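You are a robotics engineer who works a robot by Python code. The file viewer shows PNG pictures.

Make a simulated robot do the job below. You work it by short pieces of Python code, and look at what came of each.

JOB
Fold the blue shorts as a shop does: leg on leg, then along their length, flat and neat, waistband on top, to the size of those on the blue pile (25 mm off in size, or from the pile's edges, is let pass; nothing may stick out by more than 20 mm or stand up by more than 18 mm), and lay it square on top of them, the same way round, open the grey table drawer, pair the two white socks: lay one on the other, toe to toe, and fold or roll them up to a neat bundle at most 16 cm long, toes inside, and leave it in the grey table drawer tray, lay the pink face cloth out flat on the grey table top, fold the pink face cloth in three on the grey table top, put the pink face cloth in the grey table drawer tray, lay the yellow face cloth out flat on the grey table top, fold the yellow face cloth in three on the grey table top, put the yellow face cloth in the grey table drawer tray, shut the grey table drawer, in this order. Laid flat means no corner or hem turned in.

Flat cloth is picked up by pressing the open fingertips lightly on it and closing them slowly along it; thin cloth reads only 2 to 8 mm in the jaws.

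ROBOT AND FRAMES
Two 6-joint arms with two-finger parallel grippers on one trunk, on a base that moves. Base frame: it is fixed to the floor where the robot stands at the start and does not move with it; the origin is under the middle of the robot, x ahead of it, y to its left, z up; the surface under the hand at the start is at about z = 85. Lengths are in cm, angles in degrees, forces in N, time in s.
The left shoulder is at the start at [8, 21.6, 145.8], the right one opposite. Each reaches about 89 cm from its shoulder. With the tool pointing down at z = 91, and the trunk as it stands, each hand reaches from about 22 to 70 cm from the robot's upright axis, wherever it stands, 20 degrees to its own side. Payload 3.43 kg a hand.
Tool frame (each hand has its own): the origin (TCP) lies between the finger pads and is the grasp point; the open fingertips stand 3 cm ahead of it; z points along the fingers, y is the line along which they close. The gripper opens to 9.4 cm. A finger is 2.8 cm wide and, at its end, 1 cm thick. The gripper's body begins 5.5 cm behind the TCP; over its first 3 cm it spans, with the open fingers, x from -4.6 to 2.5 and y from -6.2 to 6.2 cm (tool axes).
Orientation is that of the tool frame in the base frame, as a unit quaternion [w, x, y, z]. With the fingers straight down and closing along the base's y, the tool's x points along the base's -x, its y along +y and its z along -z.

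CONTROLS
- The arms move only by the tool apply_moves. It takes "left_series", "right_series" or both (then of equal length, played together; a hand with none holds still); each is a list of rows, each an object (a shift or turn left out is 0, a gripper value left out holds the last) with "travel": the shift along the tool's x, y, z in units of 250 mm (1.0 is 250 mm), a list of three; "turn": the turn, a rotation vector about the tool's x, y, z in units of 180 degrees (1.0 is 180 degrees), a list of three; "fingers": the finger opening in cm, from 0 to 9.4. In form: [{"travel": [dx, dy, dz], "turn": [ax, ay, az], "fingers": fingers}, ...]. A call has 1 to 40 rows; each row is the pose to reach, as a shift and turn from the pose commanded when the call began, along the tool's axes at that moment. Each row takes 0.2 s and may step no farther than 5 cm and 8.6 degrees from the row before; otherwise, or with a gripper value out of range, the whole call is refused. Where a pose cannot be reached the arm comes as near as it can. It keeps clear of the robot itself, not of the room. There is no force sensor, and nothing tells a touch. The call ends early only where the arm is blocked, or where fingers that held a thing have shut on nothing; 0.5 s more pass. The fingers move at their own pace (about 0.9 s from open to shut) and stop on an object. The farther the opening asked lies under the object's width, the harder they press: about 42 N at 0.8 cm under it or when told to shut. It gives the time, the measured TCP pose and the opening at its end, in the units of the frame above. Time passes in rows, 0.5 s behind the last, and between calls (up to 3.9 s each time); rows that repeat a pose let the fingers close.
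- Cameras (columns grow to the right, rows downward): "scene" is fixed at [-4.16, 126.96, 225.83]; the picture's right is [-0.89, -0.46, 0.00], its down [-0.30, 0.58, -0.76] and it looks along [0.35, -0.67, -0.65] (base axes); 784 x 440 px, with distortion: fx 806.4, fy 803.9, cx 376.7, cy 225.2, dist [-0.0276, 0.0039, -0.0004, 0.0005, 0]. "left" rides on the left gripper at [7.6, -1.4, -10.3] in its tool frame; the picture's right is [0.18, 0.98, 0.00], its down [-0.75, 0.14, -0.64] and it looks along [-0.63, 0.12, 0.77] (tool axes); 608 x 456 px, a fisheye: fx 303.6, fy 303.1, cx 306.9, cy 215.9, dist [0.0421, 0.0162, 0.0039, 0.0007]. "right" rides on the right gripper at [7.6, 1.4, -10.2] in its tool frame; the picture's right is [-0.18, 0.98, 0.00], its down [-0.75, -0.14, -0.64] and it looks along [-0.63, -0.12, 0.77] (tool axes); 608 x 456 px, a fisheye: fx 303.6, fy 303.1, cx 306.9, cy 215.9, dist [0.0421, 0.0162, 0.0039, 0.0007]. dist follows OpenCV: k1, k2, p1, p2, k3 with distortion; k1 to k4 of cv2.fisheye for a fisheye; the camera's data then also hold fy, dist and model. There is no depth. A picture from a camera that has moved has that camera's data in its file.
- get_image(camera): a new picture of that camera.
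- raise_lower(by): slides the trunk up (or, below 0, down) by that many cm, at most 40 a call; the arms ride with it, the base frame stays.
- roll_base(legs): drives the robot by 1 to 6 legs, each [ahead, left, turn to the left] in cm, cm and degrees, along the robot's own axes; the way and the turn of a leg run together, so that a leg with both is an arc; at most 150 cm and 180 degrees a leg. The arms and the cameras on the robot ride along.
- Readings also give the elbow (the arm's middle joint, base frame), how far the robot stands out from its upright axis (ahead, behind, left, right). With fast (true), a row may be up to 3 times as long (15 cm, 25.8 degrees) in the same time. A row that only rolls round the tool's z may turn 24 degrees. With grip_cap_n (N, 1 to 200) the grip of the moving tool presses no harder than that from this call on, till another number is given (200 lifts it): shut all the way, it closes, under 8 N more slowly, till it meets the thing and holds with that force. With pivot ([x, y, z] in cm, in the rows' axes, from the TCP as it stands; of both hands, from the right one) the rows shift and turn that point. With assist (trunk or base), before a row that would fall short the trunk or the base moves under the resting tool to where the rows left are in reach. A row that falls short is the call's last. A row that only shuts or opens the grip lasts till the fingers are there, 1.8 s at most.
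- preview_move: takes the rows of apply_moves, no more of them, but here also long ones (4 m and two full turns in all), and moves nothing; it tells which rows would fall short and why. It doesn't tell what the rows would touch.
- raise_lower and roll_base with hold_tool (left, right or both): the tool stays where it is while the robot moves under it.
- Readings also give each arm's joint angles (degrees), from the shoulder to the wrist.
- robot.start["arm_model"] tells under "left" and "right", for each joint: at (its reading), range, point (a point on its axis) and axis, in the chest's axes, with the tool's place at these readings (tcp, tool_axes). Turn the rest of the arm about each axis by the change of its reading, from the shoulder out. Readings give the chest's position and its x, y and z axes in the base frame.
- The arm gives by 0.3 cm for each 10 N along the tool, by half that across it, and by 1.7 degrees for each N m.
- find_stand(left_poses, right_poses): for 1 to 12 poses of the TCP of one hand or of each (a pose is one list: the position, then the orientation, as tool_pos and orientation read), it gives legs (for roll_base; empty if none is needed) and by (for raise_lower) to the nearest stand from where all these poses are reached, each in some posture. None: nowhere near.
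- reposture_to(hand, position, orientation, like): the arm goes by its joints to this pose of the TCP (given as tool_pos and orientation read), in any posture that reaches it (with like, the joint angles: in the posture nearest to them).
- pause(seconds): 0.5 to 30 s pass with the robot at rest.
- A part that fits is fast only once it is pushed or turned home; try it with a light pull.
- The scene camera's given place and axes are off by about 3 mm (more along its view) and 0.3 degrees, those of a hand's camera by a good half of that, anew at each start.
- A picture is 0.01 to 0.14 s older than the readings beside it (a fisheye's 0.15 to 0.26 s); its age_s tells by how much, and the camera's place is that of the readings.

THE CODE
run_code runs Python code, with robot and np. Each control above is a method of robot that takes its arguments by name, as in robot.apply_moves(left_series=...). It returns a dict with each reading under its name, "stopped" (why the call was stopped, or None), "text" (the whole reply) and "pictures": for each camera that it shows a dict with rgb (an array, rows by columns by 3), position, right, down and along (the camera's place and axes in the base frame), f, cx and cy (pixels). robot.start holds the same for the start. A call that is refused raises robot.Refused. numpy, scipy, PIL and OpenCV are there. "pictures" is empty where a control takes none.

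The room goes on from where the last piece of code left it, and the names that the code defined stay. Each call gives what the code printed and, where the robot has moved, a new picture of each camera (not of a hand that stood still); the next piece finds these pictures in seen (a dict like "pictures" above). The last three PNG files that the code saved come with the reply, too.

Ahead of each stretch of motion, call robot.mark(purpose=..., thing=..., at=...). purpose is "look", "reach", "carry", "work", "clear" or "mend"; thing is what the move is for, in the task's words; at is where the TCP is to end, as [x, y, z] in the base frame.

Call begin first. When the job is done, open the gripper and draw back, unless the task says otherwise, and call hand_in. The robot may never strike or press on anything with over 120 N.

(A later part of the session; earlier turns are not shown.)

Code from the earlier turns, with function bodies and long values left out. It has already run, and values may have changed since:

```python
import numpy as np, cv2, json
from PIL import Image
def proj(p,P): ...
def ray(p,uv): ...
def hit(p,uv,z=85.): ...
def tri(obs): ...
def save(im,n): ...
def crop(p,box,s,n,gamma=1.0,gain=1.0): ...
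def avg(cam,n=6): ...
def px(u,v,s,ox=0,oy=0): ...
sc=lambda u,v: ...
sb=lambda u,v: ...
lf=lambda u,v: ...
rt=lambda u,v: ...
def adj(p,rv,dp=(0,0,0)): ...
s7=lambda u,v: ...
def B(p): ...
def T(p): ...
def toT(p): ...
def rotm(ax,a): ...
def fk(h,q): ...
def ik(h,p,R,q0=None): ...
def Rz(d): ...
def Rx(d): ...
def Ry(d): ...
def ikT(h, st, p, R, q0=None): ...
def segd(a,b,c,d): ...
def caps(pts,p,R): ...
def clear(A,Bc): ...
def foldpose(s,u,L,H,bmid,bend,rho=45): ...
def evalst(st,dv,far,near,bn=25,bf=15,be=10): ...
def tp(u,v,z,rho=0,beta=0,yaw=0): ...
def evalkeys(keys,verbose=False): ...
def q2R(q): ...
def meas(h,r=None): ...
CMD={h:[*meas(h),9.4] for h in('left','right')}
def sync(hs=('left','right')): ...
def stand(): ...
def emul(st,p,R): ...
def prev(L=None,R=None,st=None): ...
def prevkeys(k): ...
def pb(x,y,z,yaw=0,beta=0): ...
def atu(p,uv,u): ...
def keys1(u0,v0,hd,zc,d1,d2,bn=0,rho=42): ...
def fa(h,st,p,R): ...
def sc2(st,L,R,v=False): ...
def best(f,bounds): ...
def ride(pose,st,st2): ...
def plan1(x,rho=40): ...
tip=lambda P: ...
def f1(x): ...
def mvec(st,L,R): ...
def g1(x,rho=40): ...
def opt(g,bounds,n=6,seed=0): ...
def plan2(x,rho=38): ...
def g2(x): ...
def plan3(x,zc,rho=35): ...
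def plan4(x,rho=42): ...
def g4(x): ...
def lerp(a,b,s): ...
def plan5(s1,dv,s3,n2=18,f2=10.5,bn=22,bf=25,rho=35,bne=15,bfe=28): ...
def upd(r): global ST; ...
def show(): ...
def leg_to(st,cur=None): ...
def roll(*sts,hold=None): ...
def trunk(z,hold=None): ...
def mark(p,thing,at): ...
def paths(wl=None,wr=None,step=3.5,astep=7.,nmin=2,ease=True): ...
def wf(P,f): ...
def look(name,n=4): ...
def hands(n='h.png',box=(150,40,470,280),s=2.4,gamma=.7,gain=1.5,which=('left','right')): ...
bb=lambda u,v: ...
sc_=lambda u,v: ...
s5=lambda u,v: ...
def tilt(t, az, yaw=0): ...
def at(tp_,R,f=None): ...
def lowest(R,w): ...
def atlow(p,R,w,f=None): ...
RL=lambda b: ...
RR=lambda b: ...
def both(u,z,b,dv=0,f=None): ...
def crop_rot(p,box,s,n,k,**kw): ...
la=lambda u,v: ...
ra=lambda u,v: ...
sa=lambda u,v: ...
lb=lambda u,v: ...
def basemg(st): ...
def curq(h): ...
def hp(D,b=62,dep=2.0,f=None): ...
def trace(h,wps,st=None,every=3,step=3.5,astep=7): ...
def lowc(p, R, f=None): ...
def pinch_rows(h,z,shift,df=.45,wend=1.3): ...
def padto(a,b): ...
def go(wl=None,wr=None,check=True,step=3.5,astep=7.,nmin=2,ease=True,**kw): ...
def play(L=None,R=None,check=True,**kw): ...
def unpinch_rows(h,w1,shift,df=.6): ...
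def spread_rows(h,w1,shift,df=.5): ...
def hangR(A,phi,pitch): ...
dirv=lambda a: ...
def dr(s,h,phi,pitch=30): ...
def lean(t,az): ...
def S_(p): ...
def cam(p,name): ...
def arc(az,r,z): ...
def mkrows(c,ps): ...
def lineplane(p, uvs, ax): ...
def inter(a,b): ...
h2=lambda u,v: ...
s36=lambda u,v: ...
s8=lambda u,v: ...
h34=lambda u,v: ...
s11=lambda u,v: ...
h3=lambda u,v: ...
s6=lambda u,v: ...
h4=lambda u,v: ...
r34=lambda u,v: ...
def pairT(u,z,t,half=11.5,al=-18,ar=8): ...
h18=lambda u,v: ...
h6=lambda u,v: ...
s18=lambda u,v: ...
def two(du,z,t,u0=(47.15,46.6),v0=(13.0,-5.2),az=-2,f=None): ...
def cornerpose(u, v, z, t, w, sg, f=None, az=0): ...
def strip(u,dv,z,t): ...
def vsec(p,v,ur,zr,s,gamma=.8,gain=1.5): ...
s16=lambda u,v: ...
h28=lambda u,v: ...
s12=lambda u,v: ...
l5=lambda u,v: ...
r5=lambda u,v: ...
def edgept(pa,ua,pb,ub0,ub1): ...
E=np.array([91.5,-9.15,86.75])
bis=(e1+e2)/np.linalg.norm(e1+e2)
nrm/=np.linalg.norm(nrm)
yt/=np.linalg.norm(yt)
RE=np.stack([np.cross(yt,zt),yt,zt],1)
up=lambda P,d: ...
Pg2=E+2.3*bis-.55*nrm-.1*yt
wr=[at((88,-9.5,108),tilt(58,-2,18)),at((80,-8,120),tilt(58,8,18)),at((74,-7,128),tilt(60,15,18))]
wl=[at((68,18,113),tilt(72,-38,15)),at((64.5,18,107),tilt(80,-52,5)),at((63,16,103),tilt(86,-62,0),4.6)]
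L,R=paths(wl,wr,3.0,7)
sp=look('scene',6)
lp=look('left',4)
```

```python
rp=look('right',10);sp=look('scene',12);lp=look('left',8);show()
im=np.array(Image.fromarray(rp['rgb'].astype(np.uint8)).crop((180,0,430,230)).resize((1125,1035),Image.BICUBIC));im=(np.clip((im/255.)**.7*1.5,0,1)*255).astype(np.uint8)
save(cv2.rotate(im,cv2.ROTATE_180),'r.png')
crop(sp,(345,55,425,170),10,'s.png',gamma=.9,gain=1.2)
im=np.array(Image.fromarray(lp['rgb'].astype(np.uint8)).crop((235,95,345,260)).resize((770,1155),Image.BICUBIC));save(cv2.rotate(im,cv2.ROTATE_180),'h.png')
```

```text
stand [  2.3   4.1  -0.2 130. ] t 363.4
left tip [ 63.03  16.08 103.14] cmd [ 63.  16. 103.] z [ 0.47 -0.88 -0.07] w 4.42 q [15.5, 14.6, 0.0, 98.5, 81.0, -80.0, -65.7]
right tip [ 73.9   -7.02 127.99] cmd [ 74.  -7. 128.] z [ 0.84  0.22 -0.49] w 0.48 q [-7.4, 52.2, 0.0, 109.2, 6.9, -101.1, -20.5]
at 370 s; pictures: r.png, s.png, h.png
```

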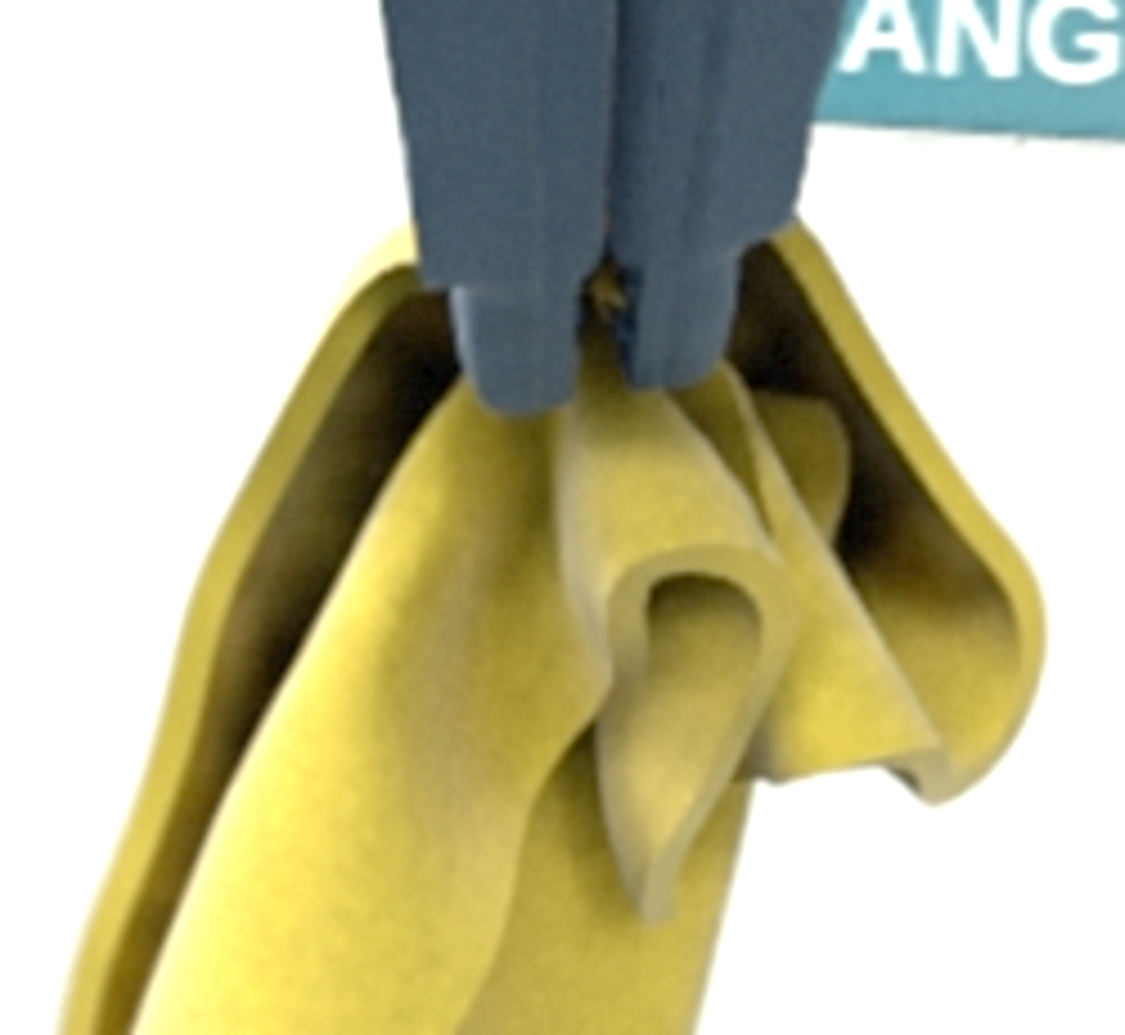

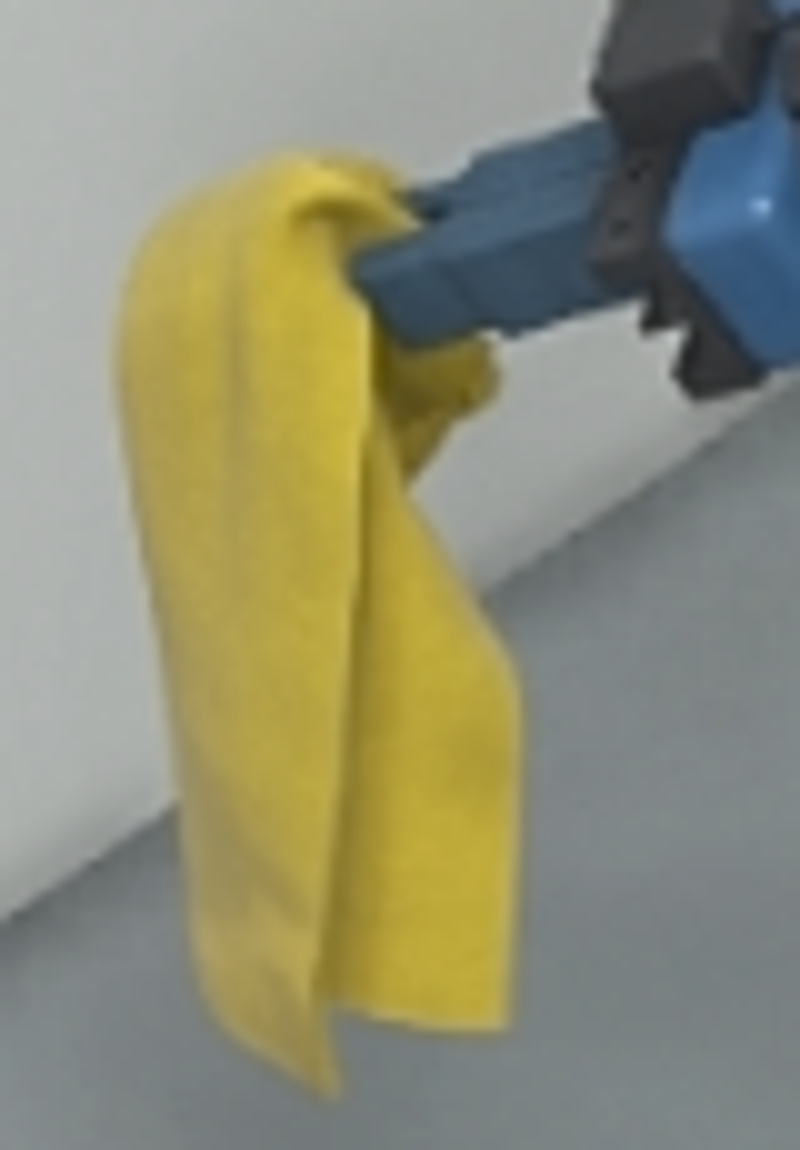

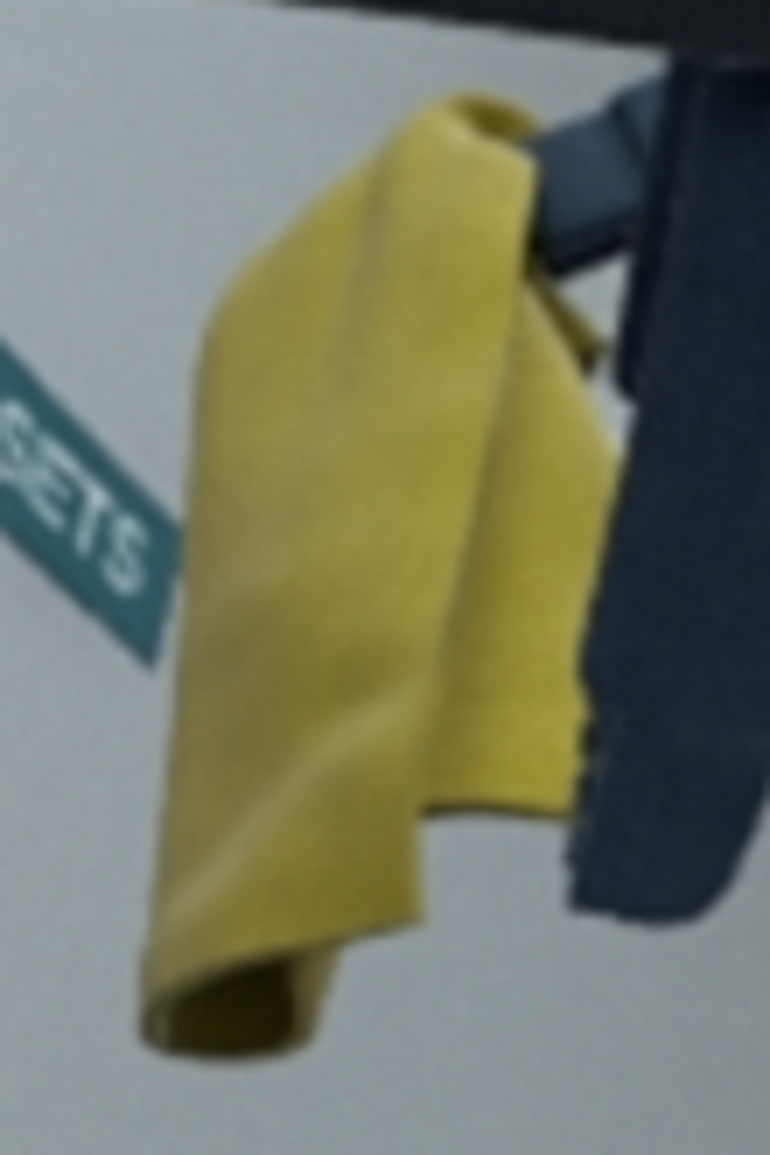

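```python
s10=lambda u,v:px(u,v,10,345,55);l7=lambda u,v:px(770-u,1155-v,7,235,95)
lp=look('left',3);sp=look('scene',4)
print('F',tri([(sp,s10(335,1100)),(lp,l7(422,918))]))
print('lobe',tri([(sp,s10(205,1005)),(lp,l7(145,1020))]))
print('hem mid',edgept(lp,l7(445,620),sp,s10(320,980),s10(365,420)))
print('hem top',edgept(lp,l7(528,260),sp,s10(355,620),s10(370,280)))
print('low mid',edgept(lp,l7(290,950),sp,s10(335,1100),s10(205,1005)))
crop(sp,(345,55,425,170),8,'s.png',gamma=.9,gain=1.2)
im=np.array(Image.fromarray(lp['rgb'].astype(np.uint8)).crop((235,95,345,260)).resize((770,1155),Image.BICUBIC));save(cv2.rotate(im,cv2.ROTATE_180),'h.png')
print([hit(sp,s10(510,1030),z).round(1) for z in(106,108,110,112)])
```

```text
F (array([ 70.98,  -1.49, 108.22]), [array([0.4, 0.1]), array([0.9, 0.3])])
lobe (array([ 77.25,  -3.73, 107.06]), [array([-0.3, -0. ]), array([-0.5, -0.2])])
hem mid (array([ 71.02,  -0.89, 113.43]), np.float64(0.0), np.float64(0.07500000000000001))
hem top (array([ 71.13,  -2.2 , 122.3 ]), np.float64(0.1), np.float64(0.05))
low mid (array([ 73.7 ,  -2.27, 107.94]), np.float64(0.2), np.float64(0.47500000000000003))
[array([ 71.4,  -9. , 106. ]), array([ 69.8,  -6.7, 108. ]), array([ 68.1,  -4.5, 110. ]), array([ 66.4,  -2.3, 112. ])]
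at 371 s; pictures: s.png, h.png
```

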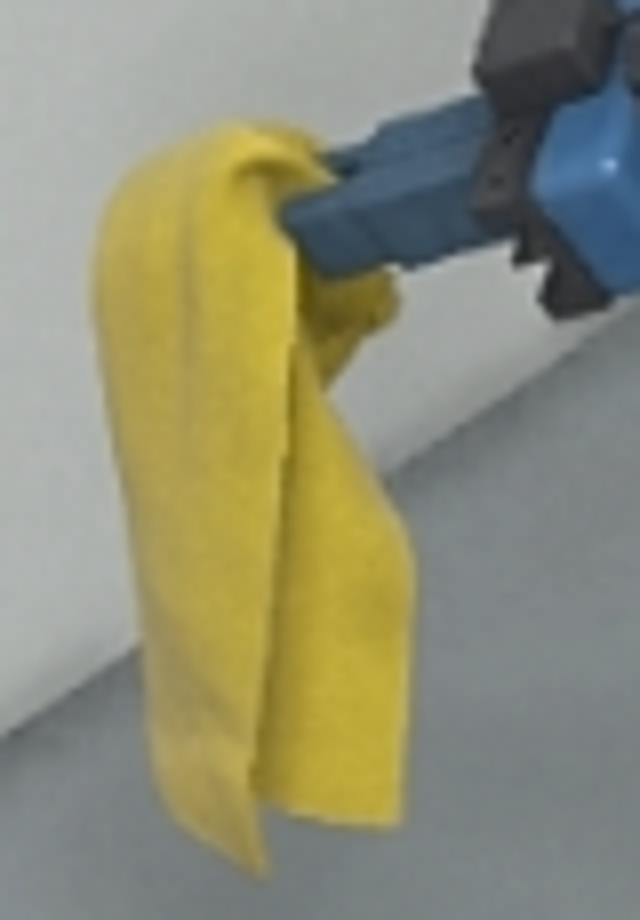

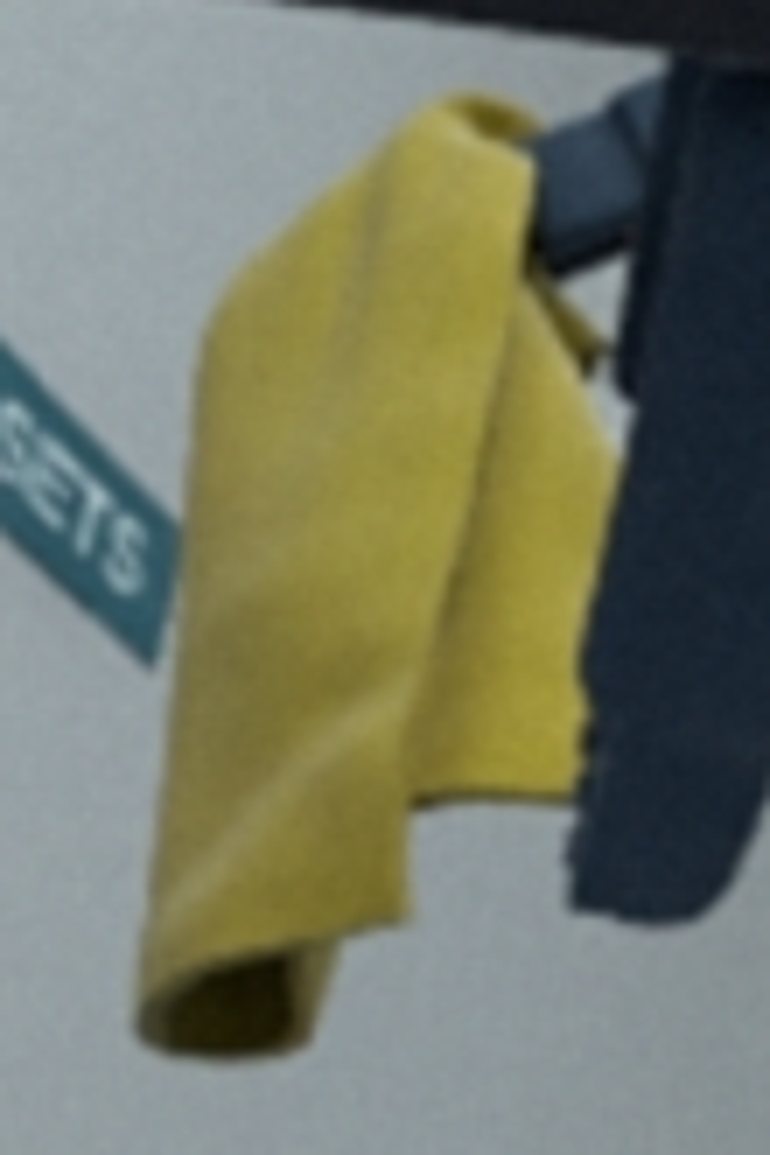

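```python
RF=tilt(88,-22,0);F=np.array([71,-1.4,108.2]);Ft=F+2.3*RF[:,2]+[0,0,1.25]
wl=[at((62.5,8,106.5),tilt(87,-40,0),4.0),at(Ft-8*RF[:,2],RF,3.8)]
mark('reach','the yellow face cloth',tuple(Ft-3*RF[:,2]))
r=go(wl,None,step=2.8,astep=7);show()
sp=look('scene',4);lp=look('left',4)
crop(sp,(345,55,465,200),7,'s.png',gamma=.9,gain=1.2)
im=np.array(Image.fromarray(lp['rgb'].astype(np.uint8)).crop((200,40,420,260)).resize((1100,1100),Image.BICUBIC));save(cv2.rotate(im,cv2.ROTATE_180),'h.png')
print(np.round(1100-(proj(lp,F)+.5-[200,40])*5))
```

```text
stand [  2.3   4.1  -0.2 130. ] t 373.2
left tip [ 65.69   0.77 109.72] cmd [ 65.72   0.73 109.65] z [ 0.93 -0.37 -0.04] w 3.82 q [-24.9, 9.3, 0.0, 117.0, -5.5, -38.4, 4.2]
right tip [ 73.89  -7.   127.99] cmd [ 74.  -7. 128.] z [ 0.84  0.22 -0.49] w 0.48 q [-7.4, 52.2, 0.0, 109.2, 6.9, -101.1, -20.5]
[555. 778.]
at 373 s; pictures: scene, left, s.png, h.png
```

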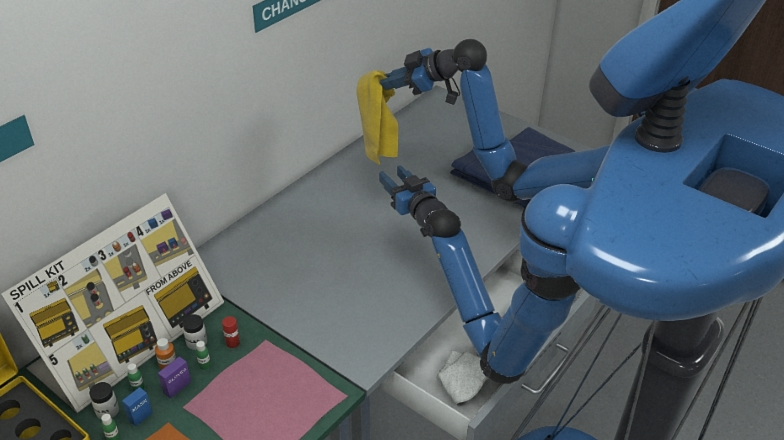

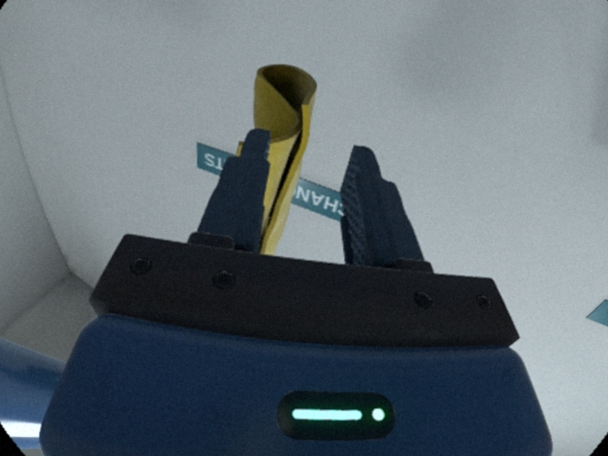

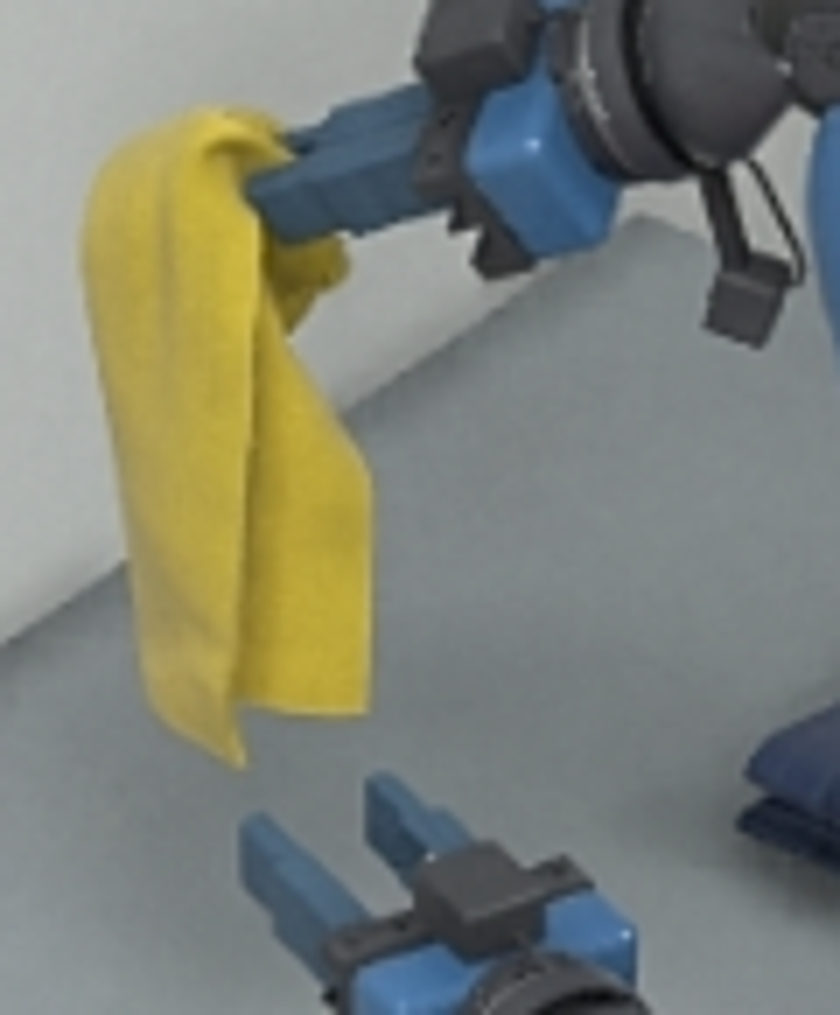

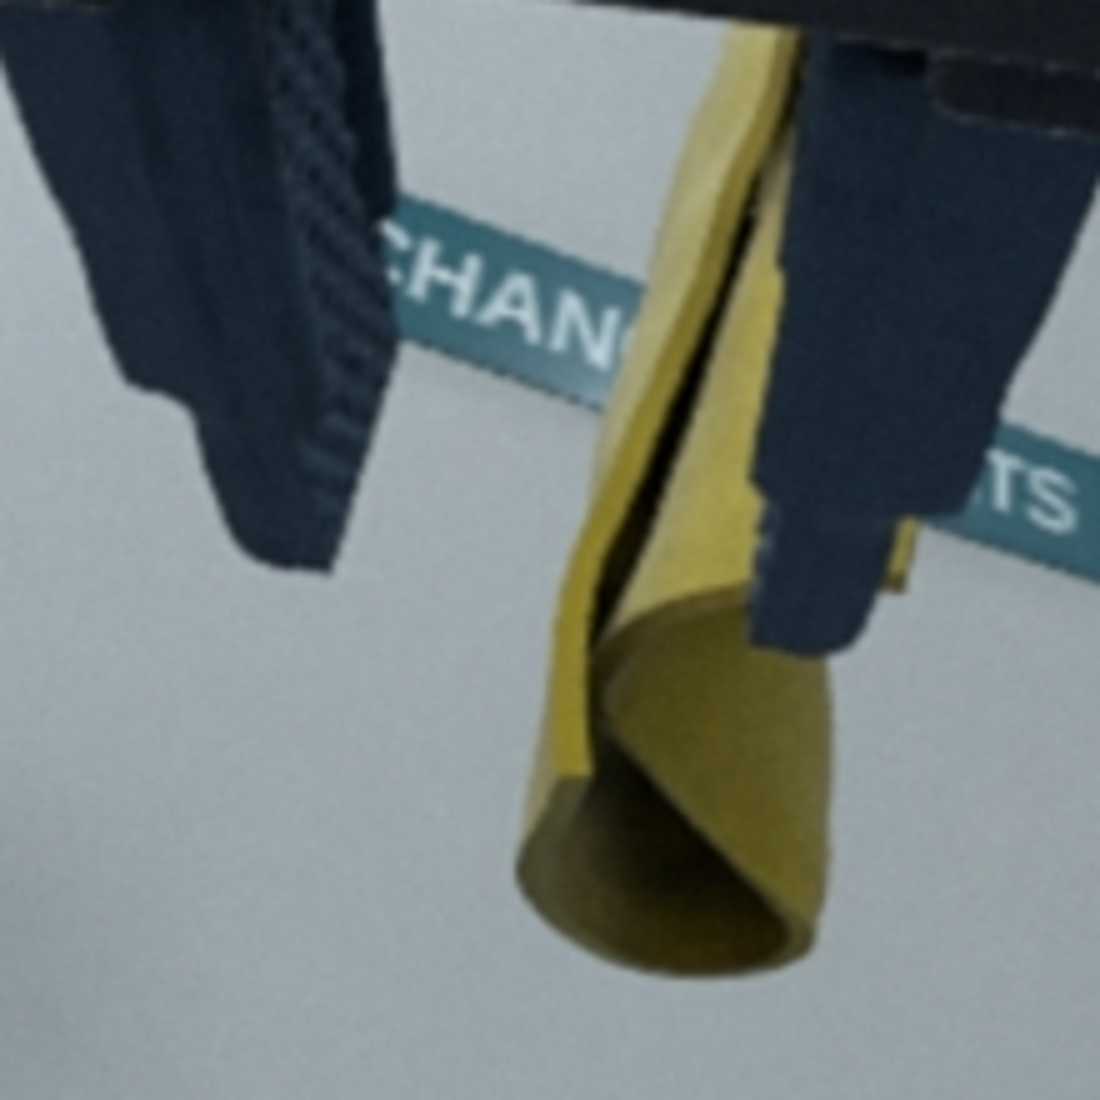

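```python
l5r=lambda u,v:px(1100-u,1100-v,5,200,40);s7b=lambda u,v:px(u,v,7,345,55)
print('F',tri([(sp,s7b(243,768)),(lp,l5r(573,778))]))
H_=tri([(sp,s7b(368,712)),(lp,l5r(897,590))]);print('H',H_)
print('H hem',edgept(lp,l5r(745,595),sp,s7b(368,712),s7b(245,705)),edgept(lp,l5r(660,620),sp,s7b(368,712),s7b(200,703)))
for z in(108.5,109,109.5,110): 
    X=hit(lp,l5r(598,690),z);print(z,X.round(1),(RF.T@(X-F)).round(1))
print(RF.T@(H_[0]-F))
```

```text
F (array([ 70.9 ,  -1.64, 108.26]), [array([-0.2,  0.1]), array([-0.5,  0.1])])
H (array([ 67.58,  -4.31, 110.68]), [array([-0.5,  0.2]), array([-2. ,  0.5])])
H hem (array([ 69.4 ,  -2.98, 110.81]), np.float64(0.3), np.float64(0.55)) (array([ 70.71,  -2.34, 110.68]), np.float64(0.22), np.float64(0.65))
108.5 [ 68.2  -0.8 108.5] [-0.2 -0.5 -2.8]
109 [ 69.6  -1.3 109. ] [-0.8 -0.4 -1.4]
109.5 [ 70.9  -1.7 109.5] [-1.3 -0.3 -0.1]
110 [ 72.2  -2.2 110. ] [-1.8 -0.3  1.3]
[-2.4  -3.98 -2.17]
at 373 s; pictures: none, as the robot has not moved
```

```python
RF=tilt(90,-22,0);F=np.array([70.9,-1.6,108.26]);Ft=F+2.3*RF[:,2]+[0,0,.45]
r=go([at(Ft-5*RF[:,2],RF,3.4),at(Ft,RF,3.4)],None,step=2.0);show()
hands('h1.png',box=(190,40,420,240),s=3.6,which=('left',),gamma=.8,gain=1.3)
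p,R_,_=CMD['left'];r=play([(p,R_,0.)]);show()
hands('h2.png',box=(190,40,420,240),s=3.6,which=('left',),gamma=.8,gain=1.3)
sp=look('scene',3);crop(sp,(345,55,465,200),7,'s.png',gamma=.9,gain=1.2)
```

```text
stand [  2.3   4.1  -0.2 130. ] t 374.7
left tip [ 73.    -2.38 108.8 ] cmd [ 73.03  -2.46 108.71] z [ 0.93 -0.38 -0.  ] w 3.42 q [-24.4, 19.4, 0.0, 99.0, -5.3, -28.8, 4.3]
right tip [ 73.88  -6.99 128.  ] cmd [ 74.  -7. 128.] z [ 0.84  0.22 -0.49] w 0.48 q [-7.4, 52.2, 0.0, 109.2, 6.9, -101.1, -20.5]
stand [  2.3   4.1  -0.2 130. ] t 375.9
left tip [ 73.03  -2.4  108.83] cmd [ 73.03  -2.46 108.71] z [ 0.93 -0.38 -0.  ] w 0.28 q [-24.4, 19.5, 0.0, 99.0, -5.2, -28.9, 4.3]
right tip [ 73.89  -7.   127.99] cmd [ 74.  -7. 128.] z [ 0.84  0.22 -0.49] w 0.48 q [-7.4, 52.2, 0.0, 109.2, 6.9, -101.1, -20.5]
at 376 s; pictures: scene, left, h1.png, h2.png, s.png
```

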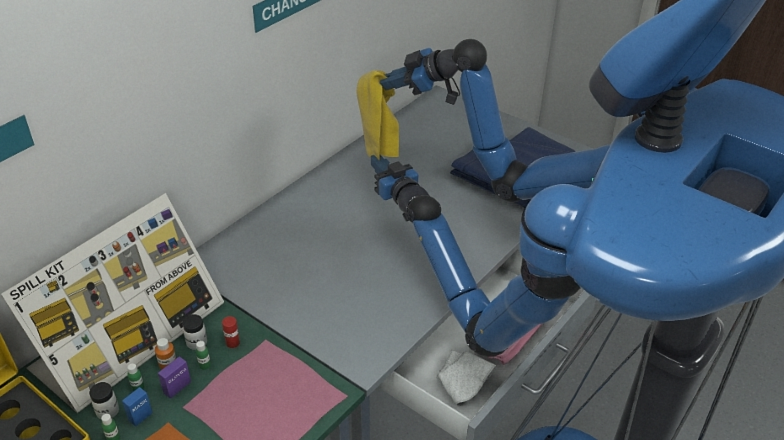

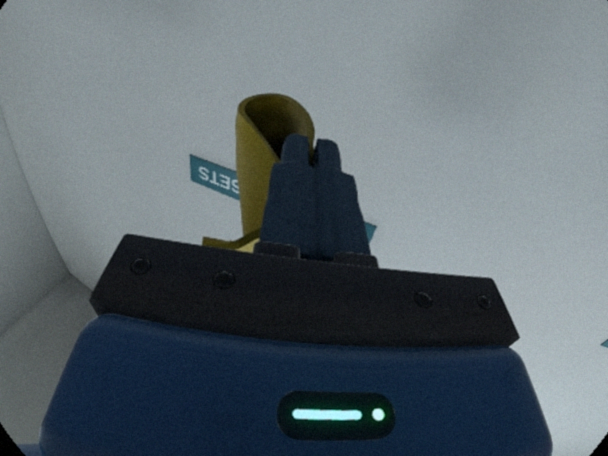

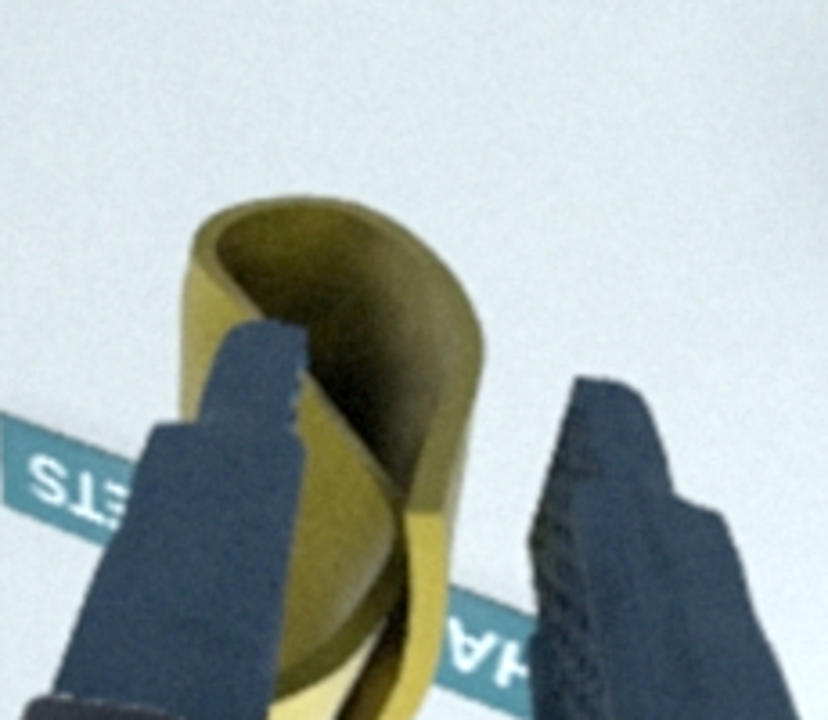

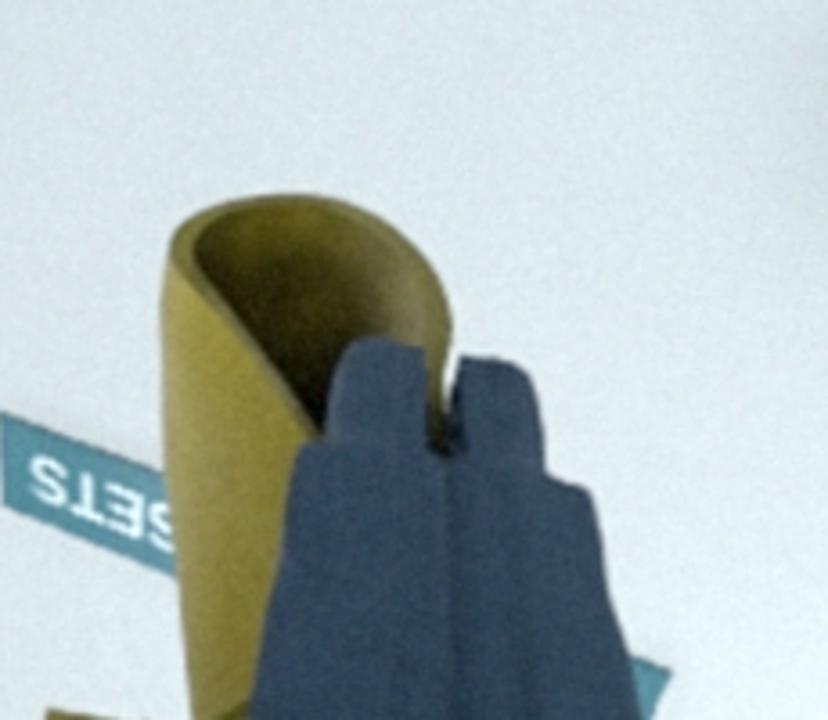

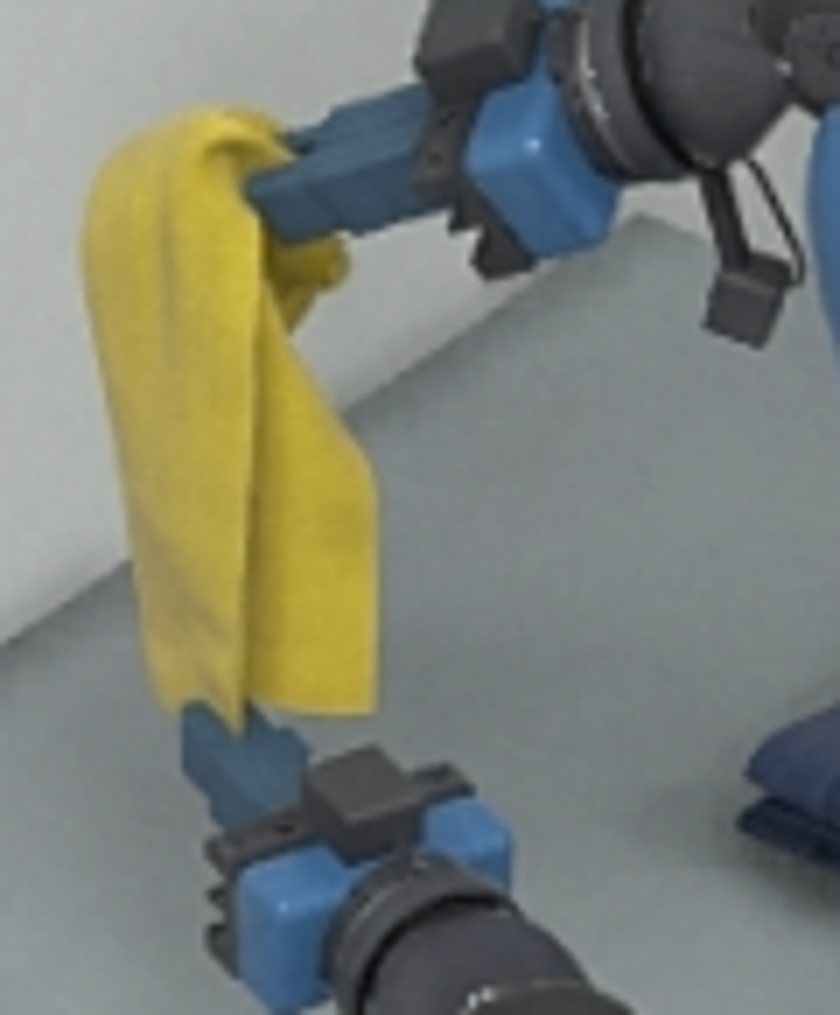

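```python
wl=[at((73.5,7.5,111),tilt(76,-15,-42)),at((74,14.2,116),tilt(60,-8,-90))]
wr=[at((74,-7.2,123.5),tilt(52,22,17)),at((74,-7.2,116),tilt(40,30,15))]
L,R=paths(wl,wr,2.2,7)
print(len(L),prev(L,R),np.round([np.linalg.norm(tip(a)-tip(b)) for a,b in zip(L,R)],1),min(sc2(stand(),a[:2],b[:2]) for a,b in zip(L,R)))
mark('work','the yellow face cloth',(71.4,14.6,117.5))
r=play(L,R);show()
sp=look('scene',4)
crop(sp,(300,80,470,260),6,'s.png',gamma=.9,gain=1.1)
hands('h.png',box=(130,0,560,300),s=1.8,gamma=.8,gain=1.2)
```

```text
16 every row is in reach [19.7 19.6 19.4 19.3 19.3 19.2 19.3 19.3 19.4 19.5 19.7 20.  20.4 20.7 21.  21.4] 6.203619873225762
stand [  2.3   4.1  -0.2 130. ] t 380.2
left tip [ 73.98  14.3  116.18] cmd [ 74.   14.2 116. ] z [ 0.86 -0.12 -0.5 ] w 0.26 q [-10.4, 36.2, 0.0, 111.7, -2.5, -87.8, -88.7]
right tip [ 73.9   -7.19 115.95] cmd [ 74.   -7.2 116. ] z [ 0.56  0.32 -0.76] w 0.48 q [-3.7, 50.1, 0.0, 96.2, 17.7, -108.3, -30.3]
at 381 s; pictures: scene, right, left, s.png, h.png
```

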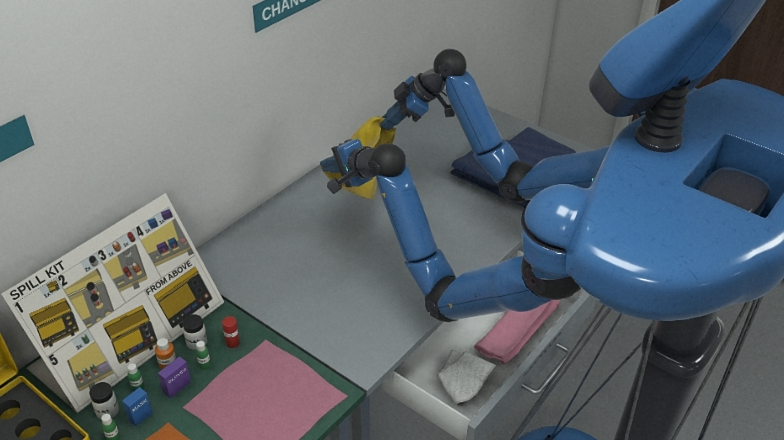

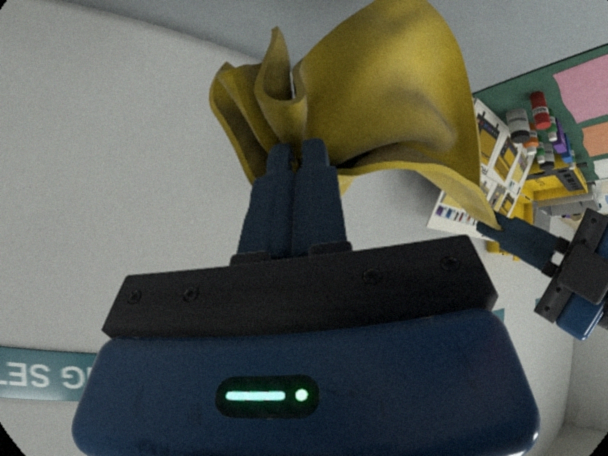

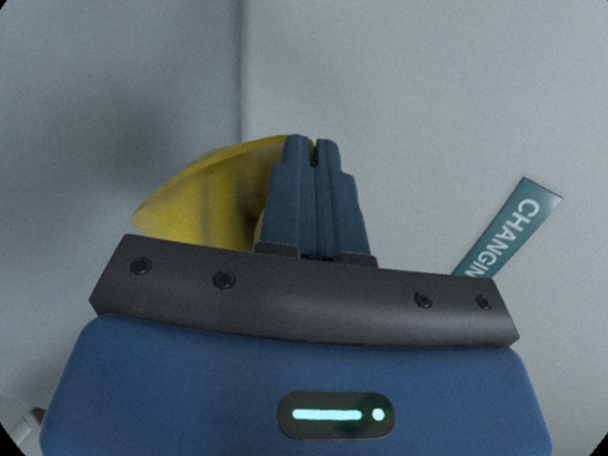

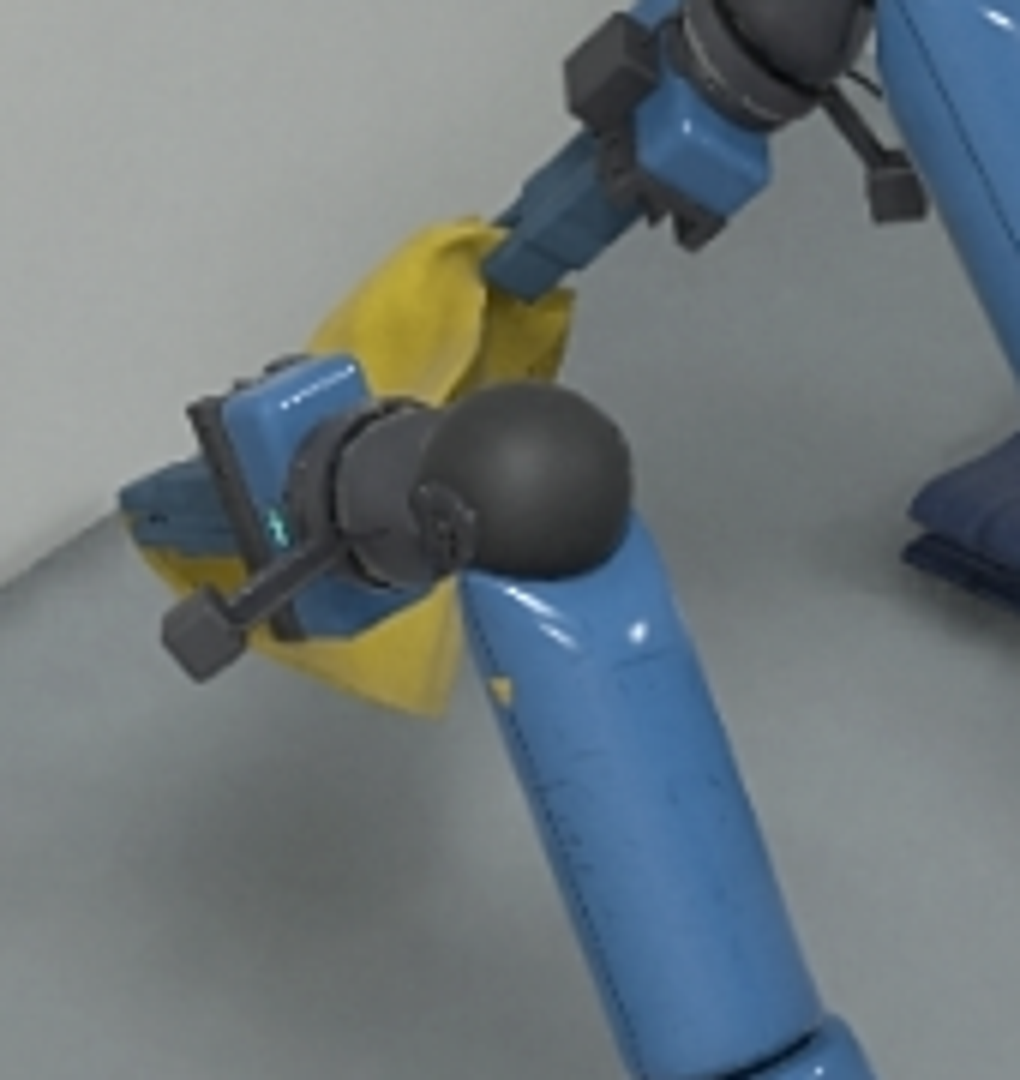

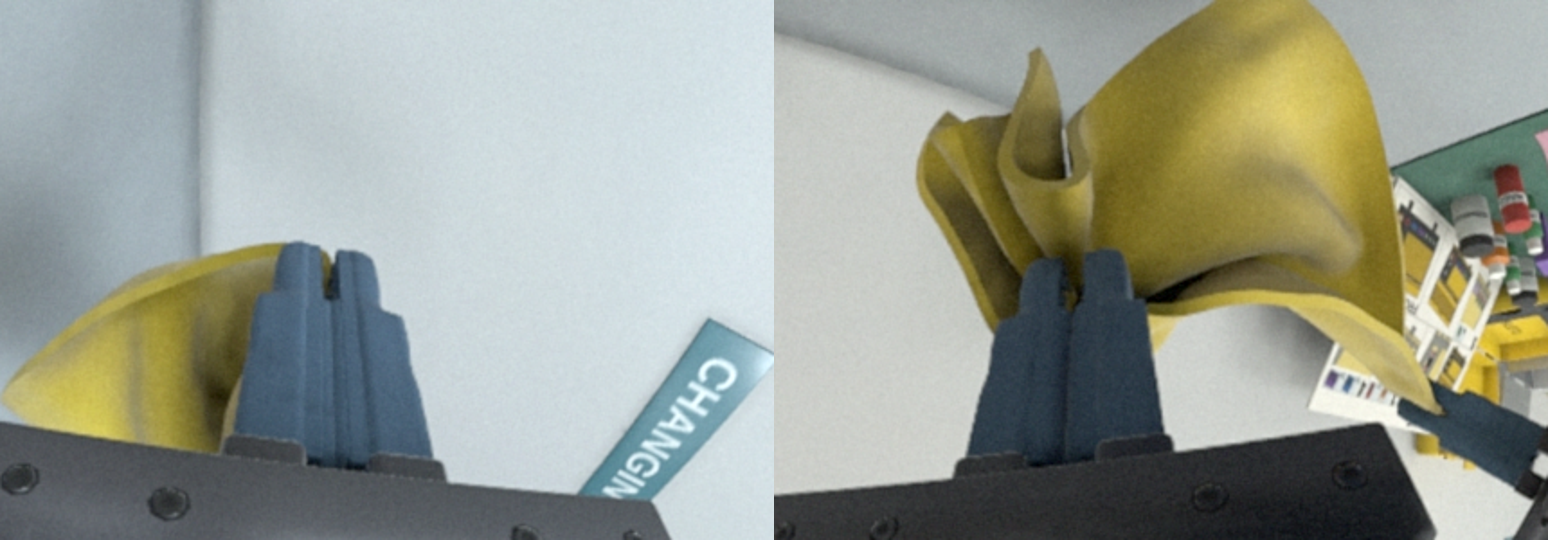

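```python
wl=[at((73.3,14.3,121.5),tilt(60,-22,-90)),at((72.5,14.5,127),tilt(60,-36,-90))]
wr=[at((72,-4,110.5),tilt(56,42,10)),at((69,4,108.5),tilt(74,56,4))]
L,R=paths(wl,wr,2.4,7)
print(len(L),prev(L,R),np.round([np.linalg.norm(tip(a)-tip(b)) for a,b in zip(L,R)],1),min(sc2(stand(),a[:2],b[:2]) for a,b in zip(L,R)))
mark('mend','the yellow face cloth',(67.4,1.6,109.3))
r=play(L,R)
p,R_,_=CMD['right'];r=play(None,[(p,R_,4.4)])
r=go(None,[at((65,-3.5,104.5),tilt(85,70,0))],step=2.4);show()
sp=look('scene',4)
crop(sp,(290,80,460,270),5.5,'s.png',gamma=.9,gain=1.1)
hands('h.png',box=(130,0,560,300),s=1.8,gamma=.8,gain=1.2)
```

```text
8 every row is in reach [21.2 21.1 21.2 21.5 21.6 21.7 21.6 21.6] 8.325920426201517
stand [  2.3   4.1  -0.2 130. ] t 385.2
left tip [ 72.46  14.49 127.14] cmd [ 72.5  14.5 127. ] z [ 0.7  -0.51 -0.5 ] w 0.26 q [1.6, 52.2, 0.0, 106.6, 32.5, -102.7, -103.2]
right tip [ 64.97  -3.48 104.5 ] cmd [ 65.   -3.5 104.5] z [ 0.34  0.94 -0.08] w 4.36 q [9.0, 21.8, 0.0, 90.9, 81.3, -82.0, -66.4]
at 386 s; pictures: scene, right, left, s.png, h.png
```

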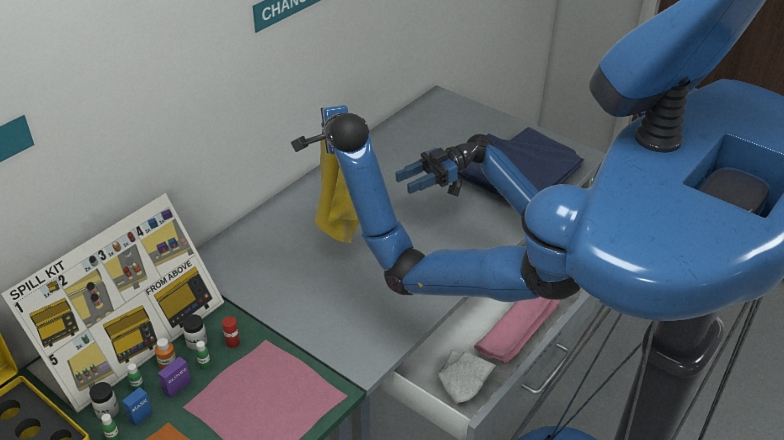

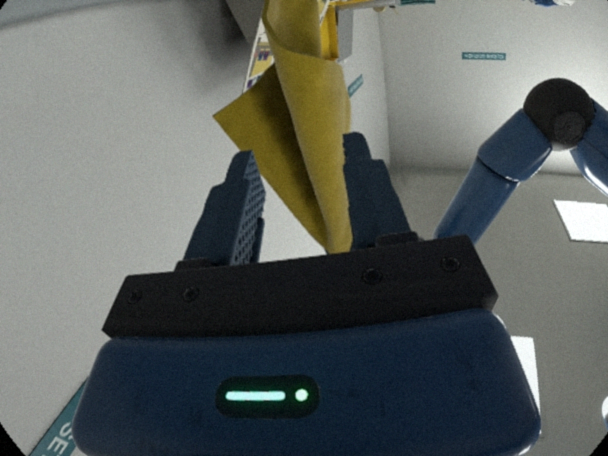

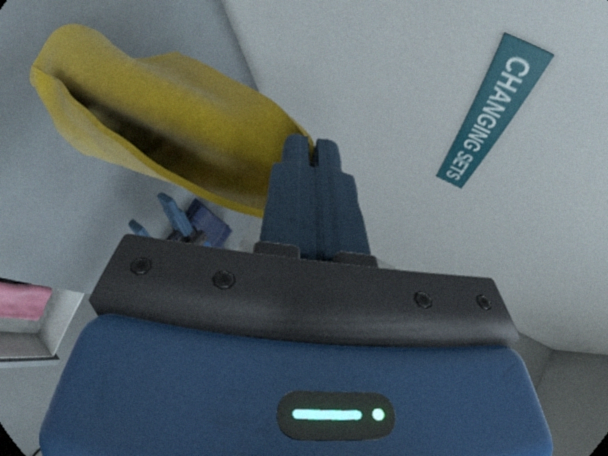

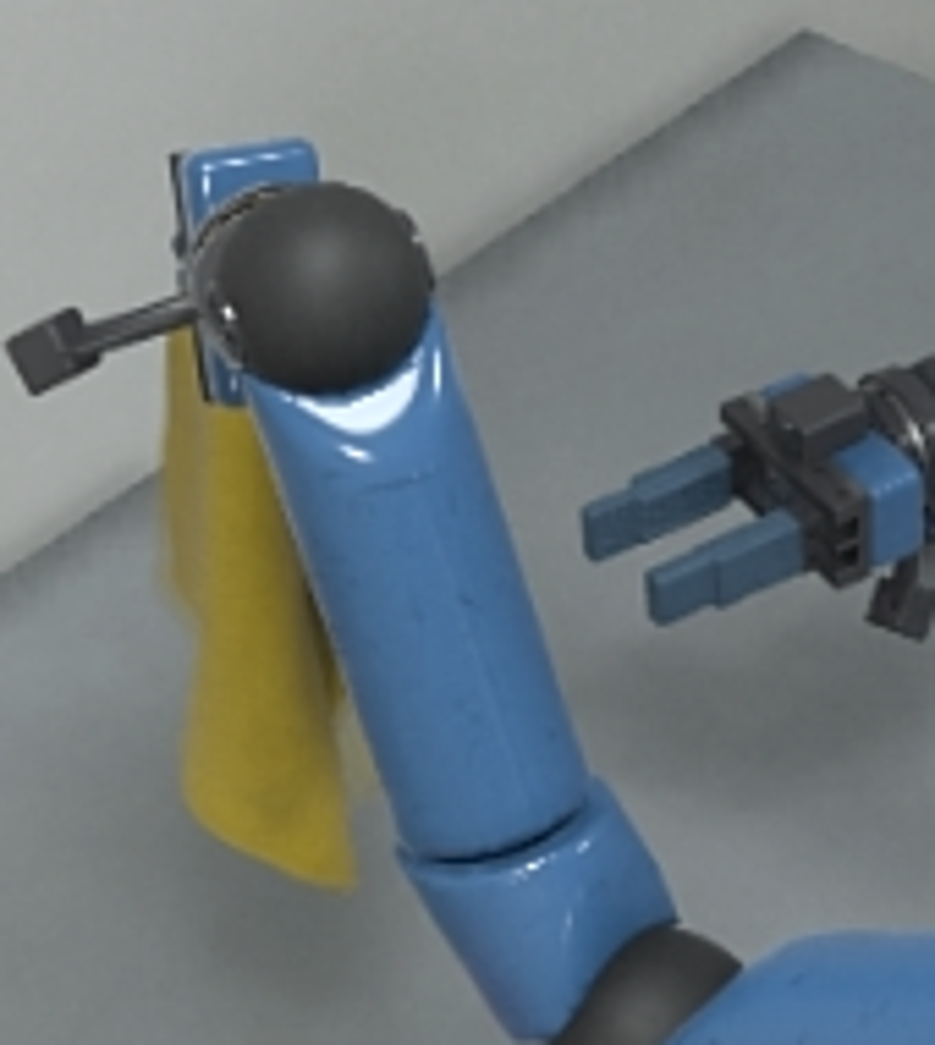

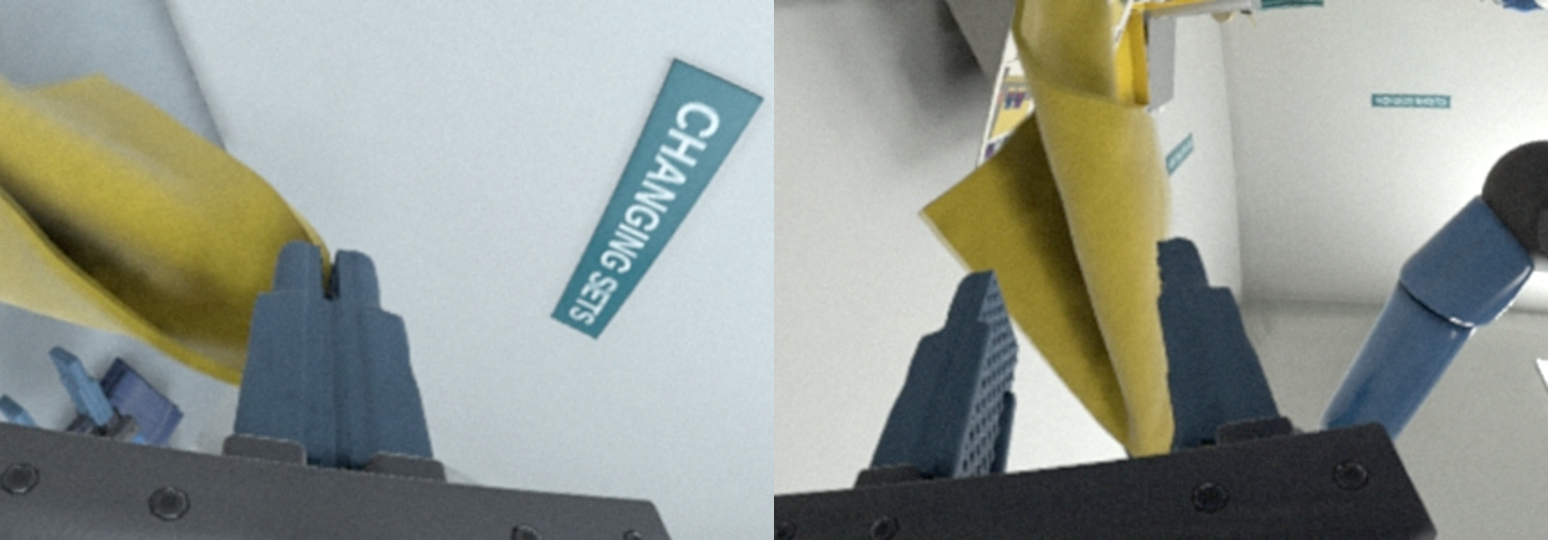

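```python
sp=look('scene',6);lp=look('left',5);rp=look('right',5)
crop(sp,(300,130,400,260),8,'s.png',gamma=.9,gain=1.2)
crop(lp,(10,10,330,240),4,'h.png',gamma=.75,gain=1.3)
crop(rp,(190,0,400,270),4,'r.png',gamma=.75,gain=1.3)
```

```text
at 391 s; pictures: s.png, h.png, r.png
```

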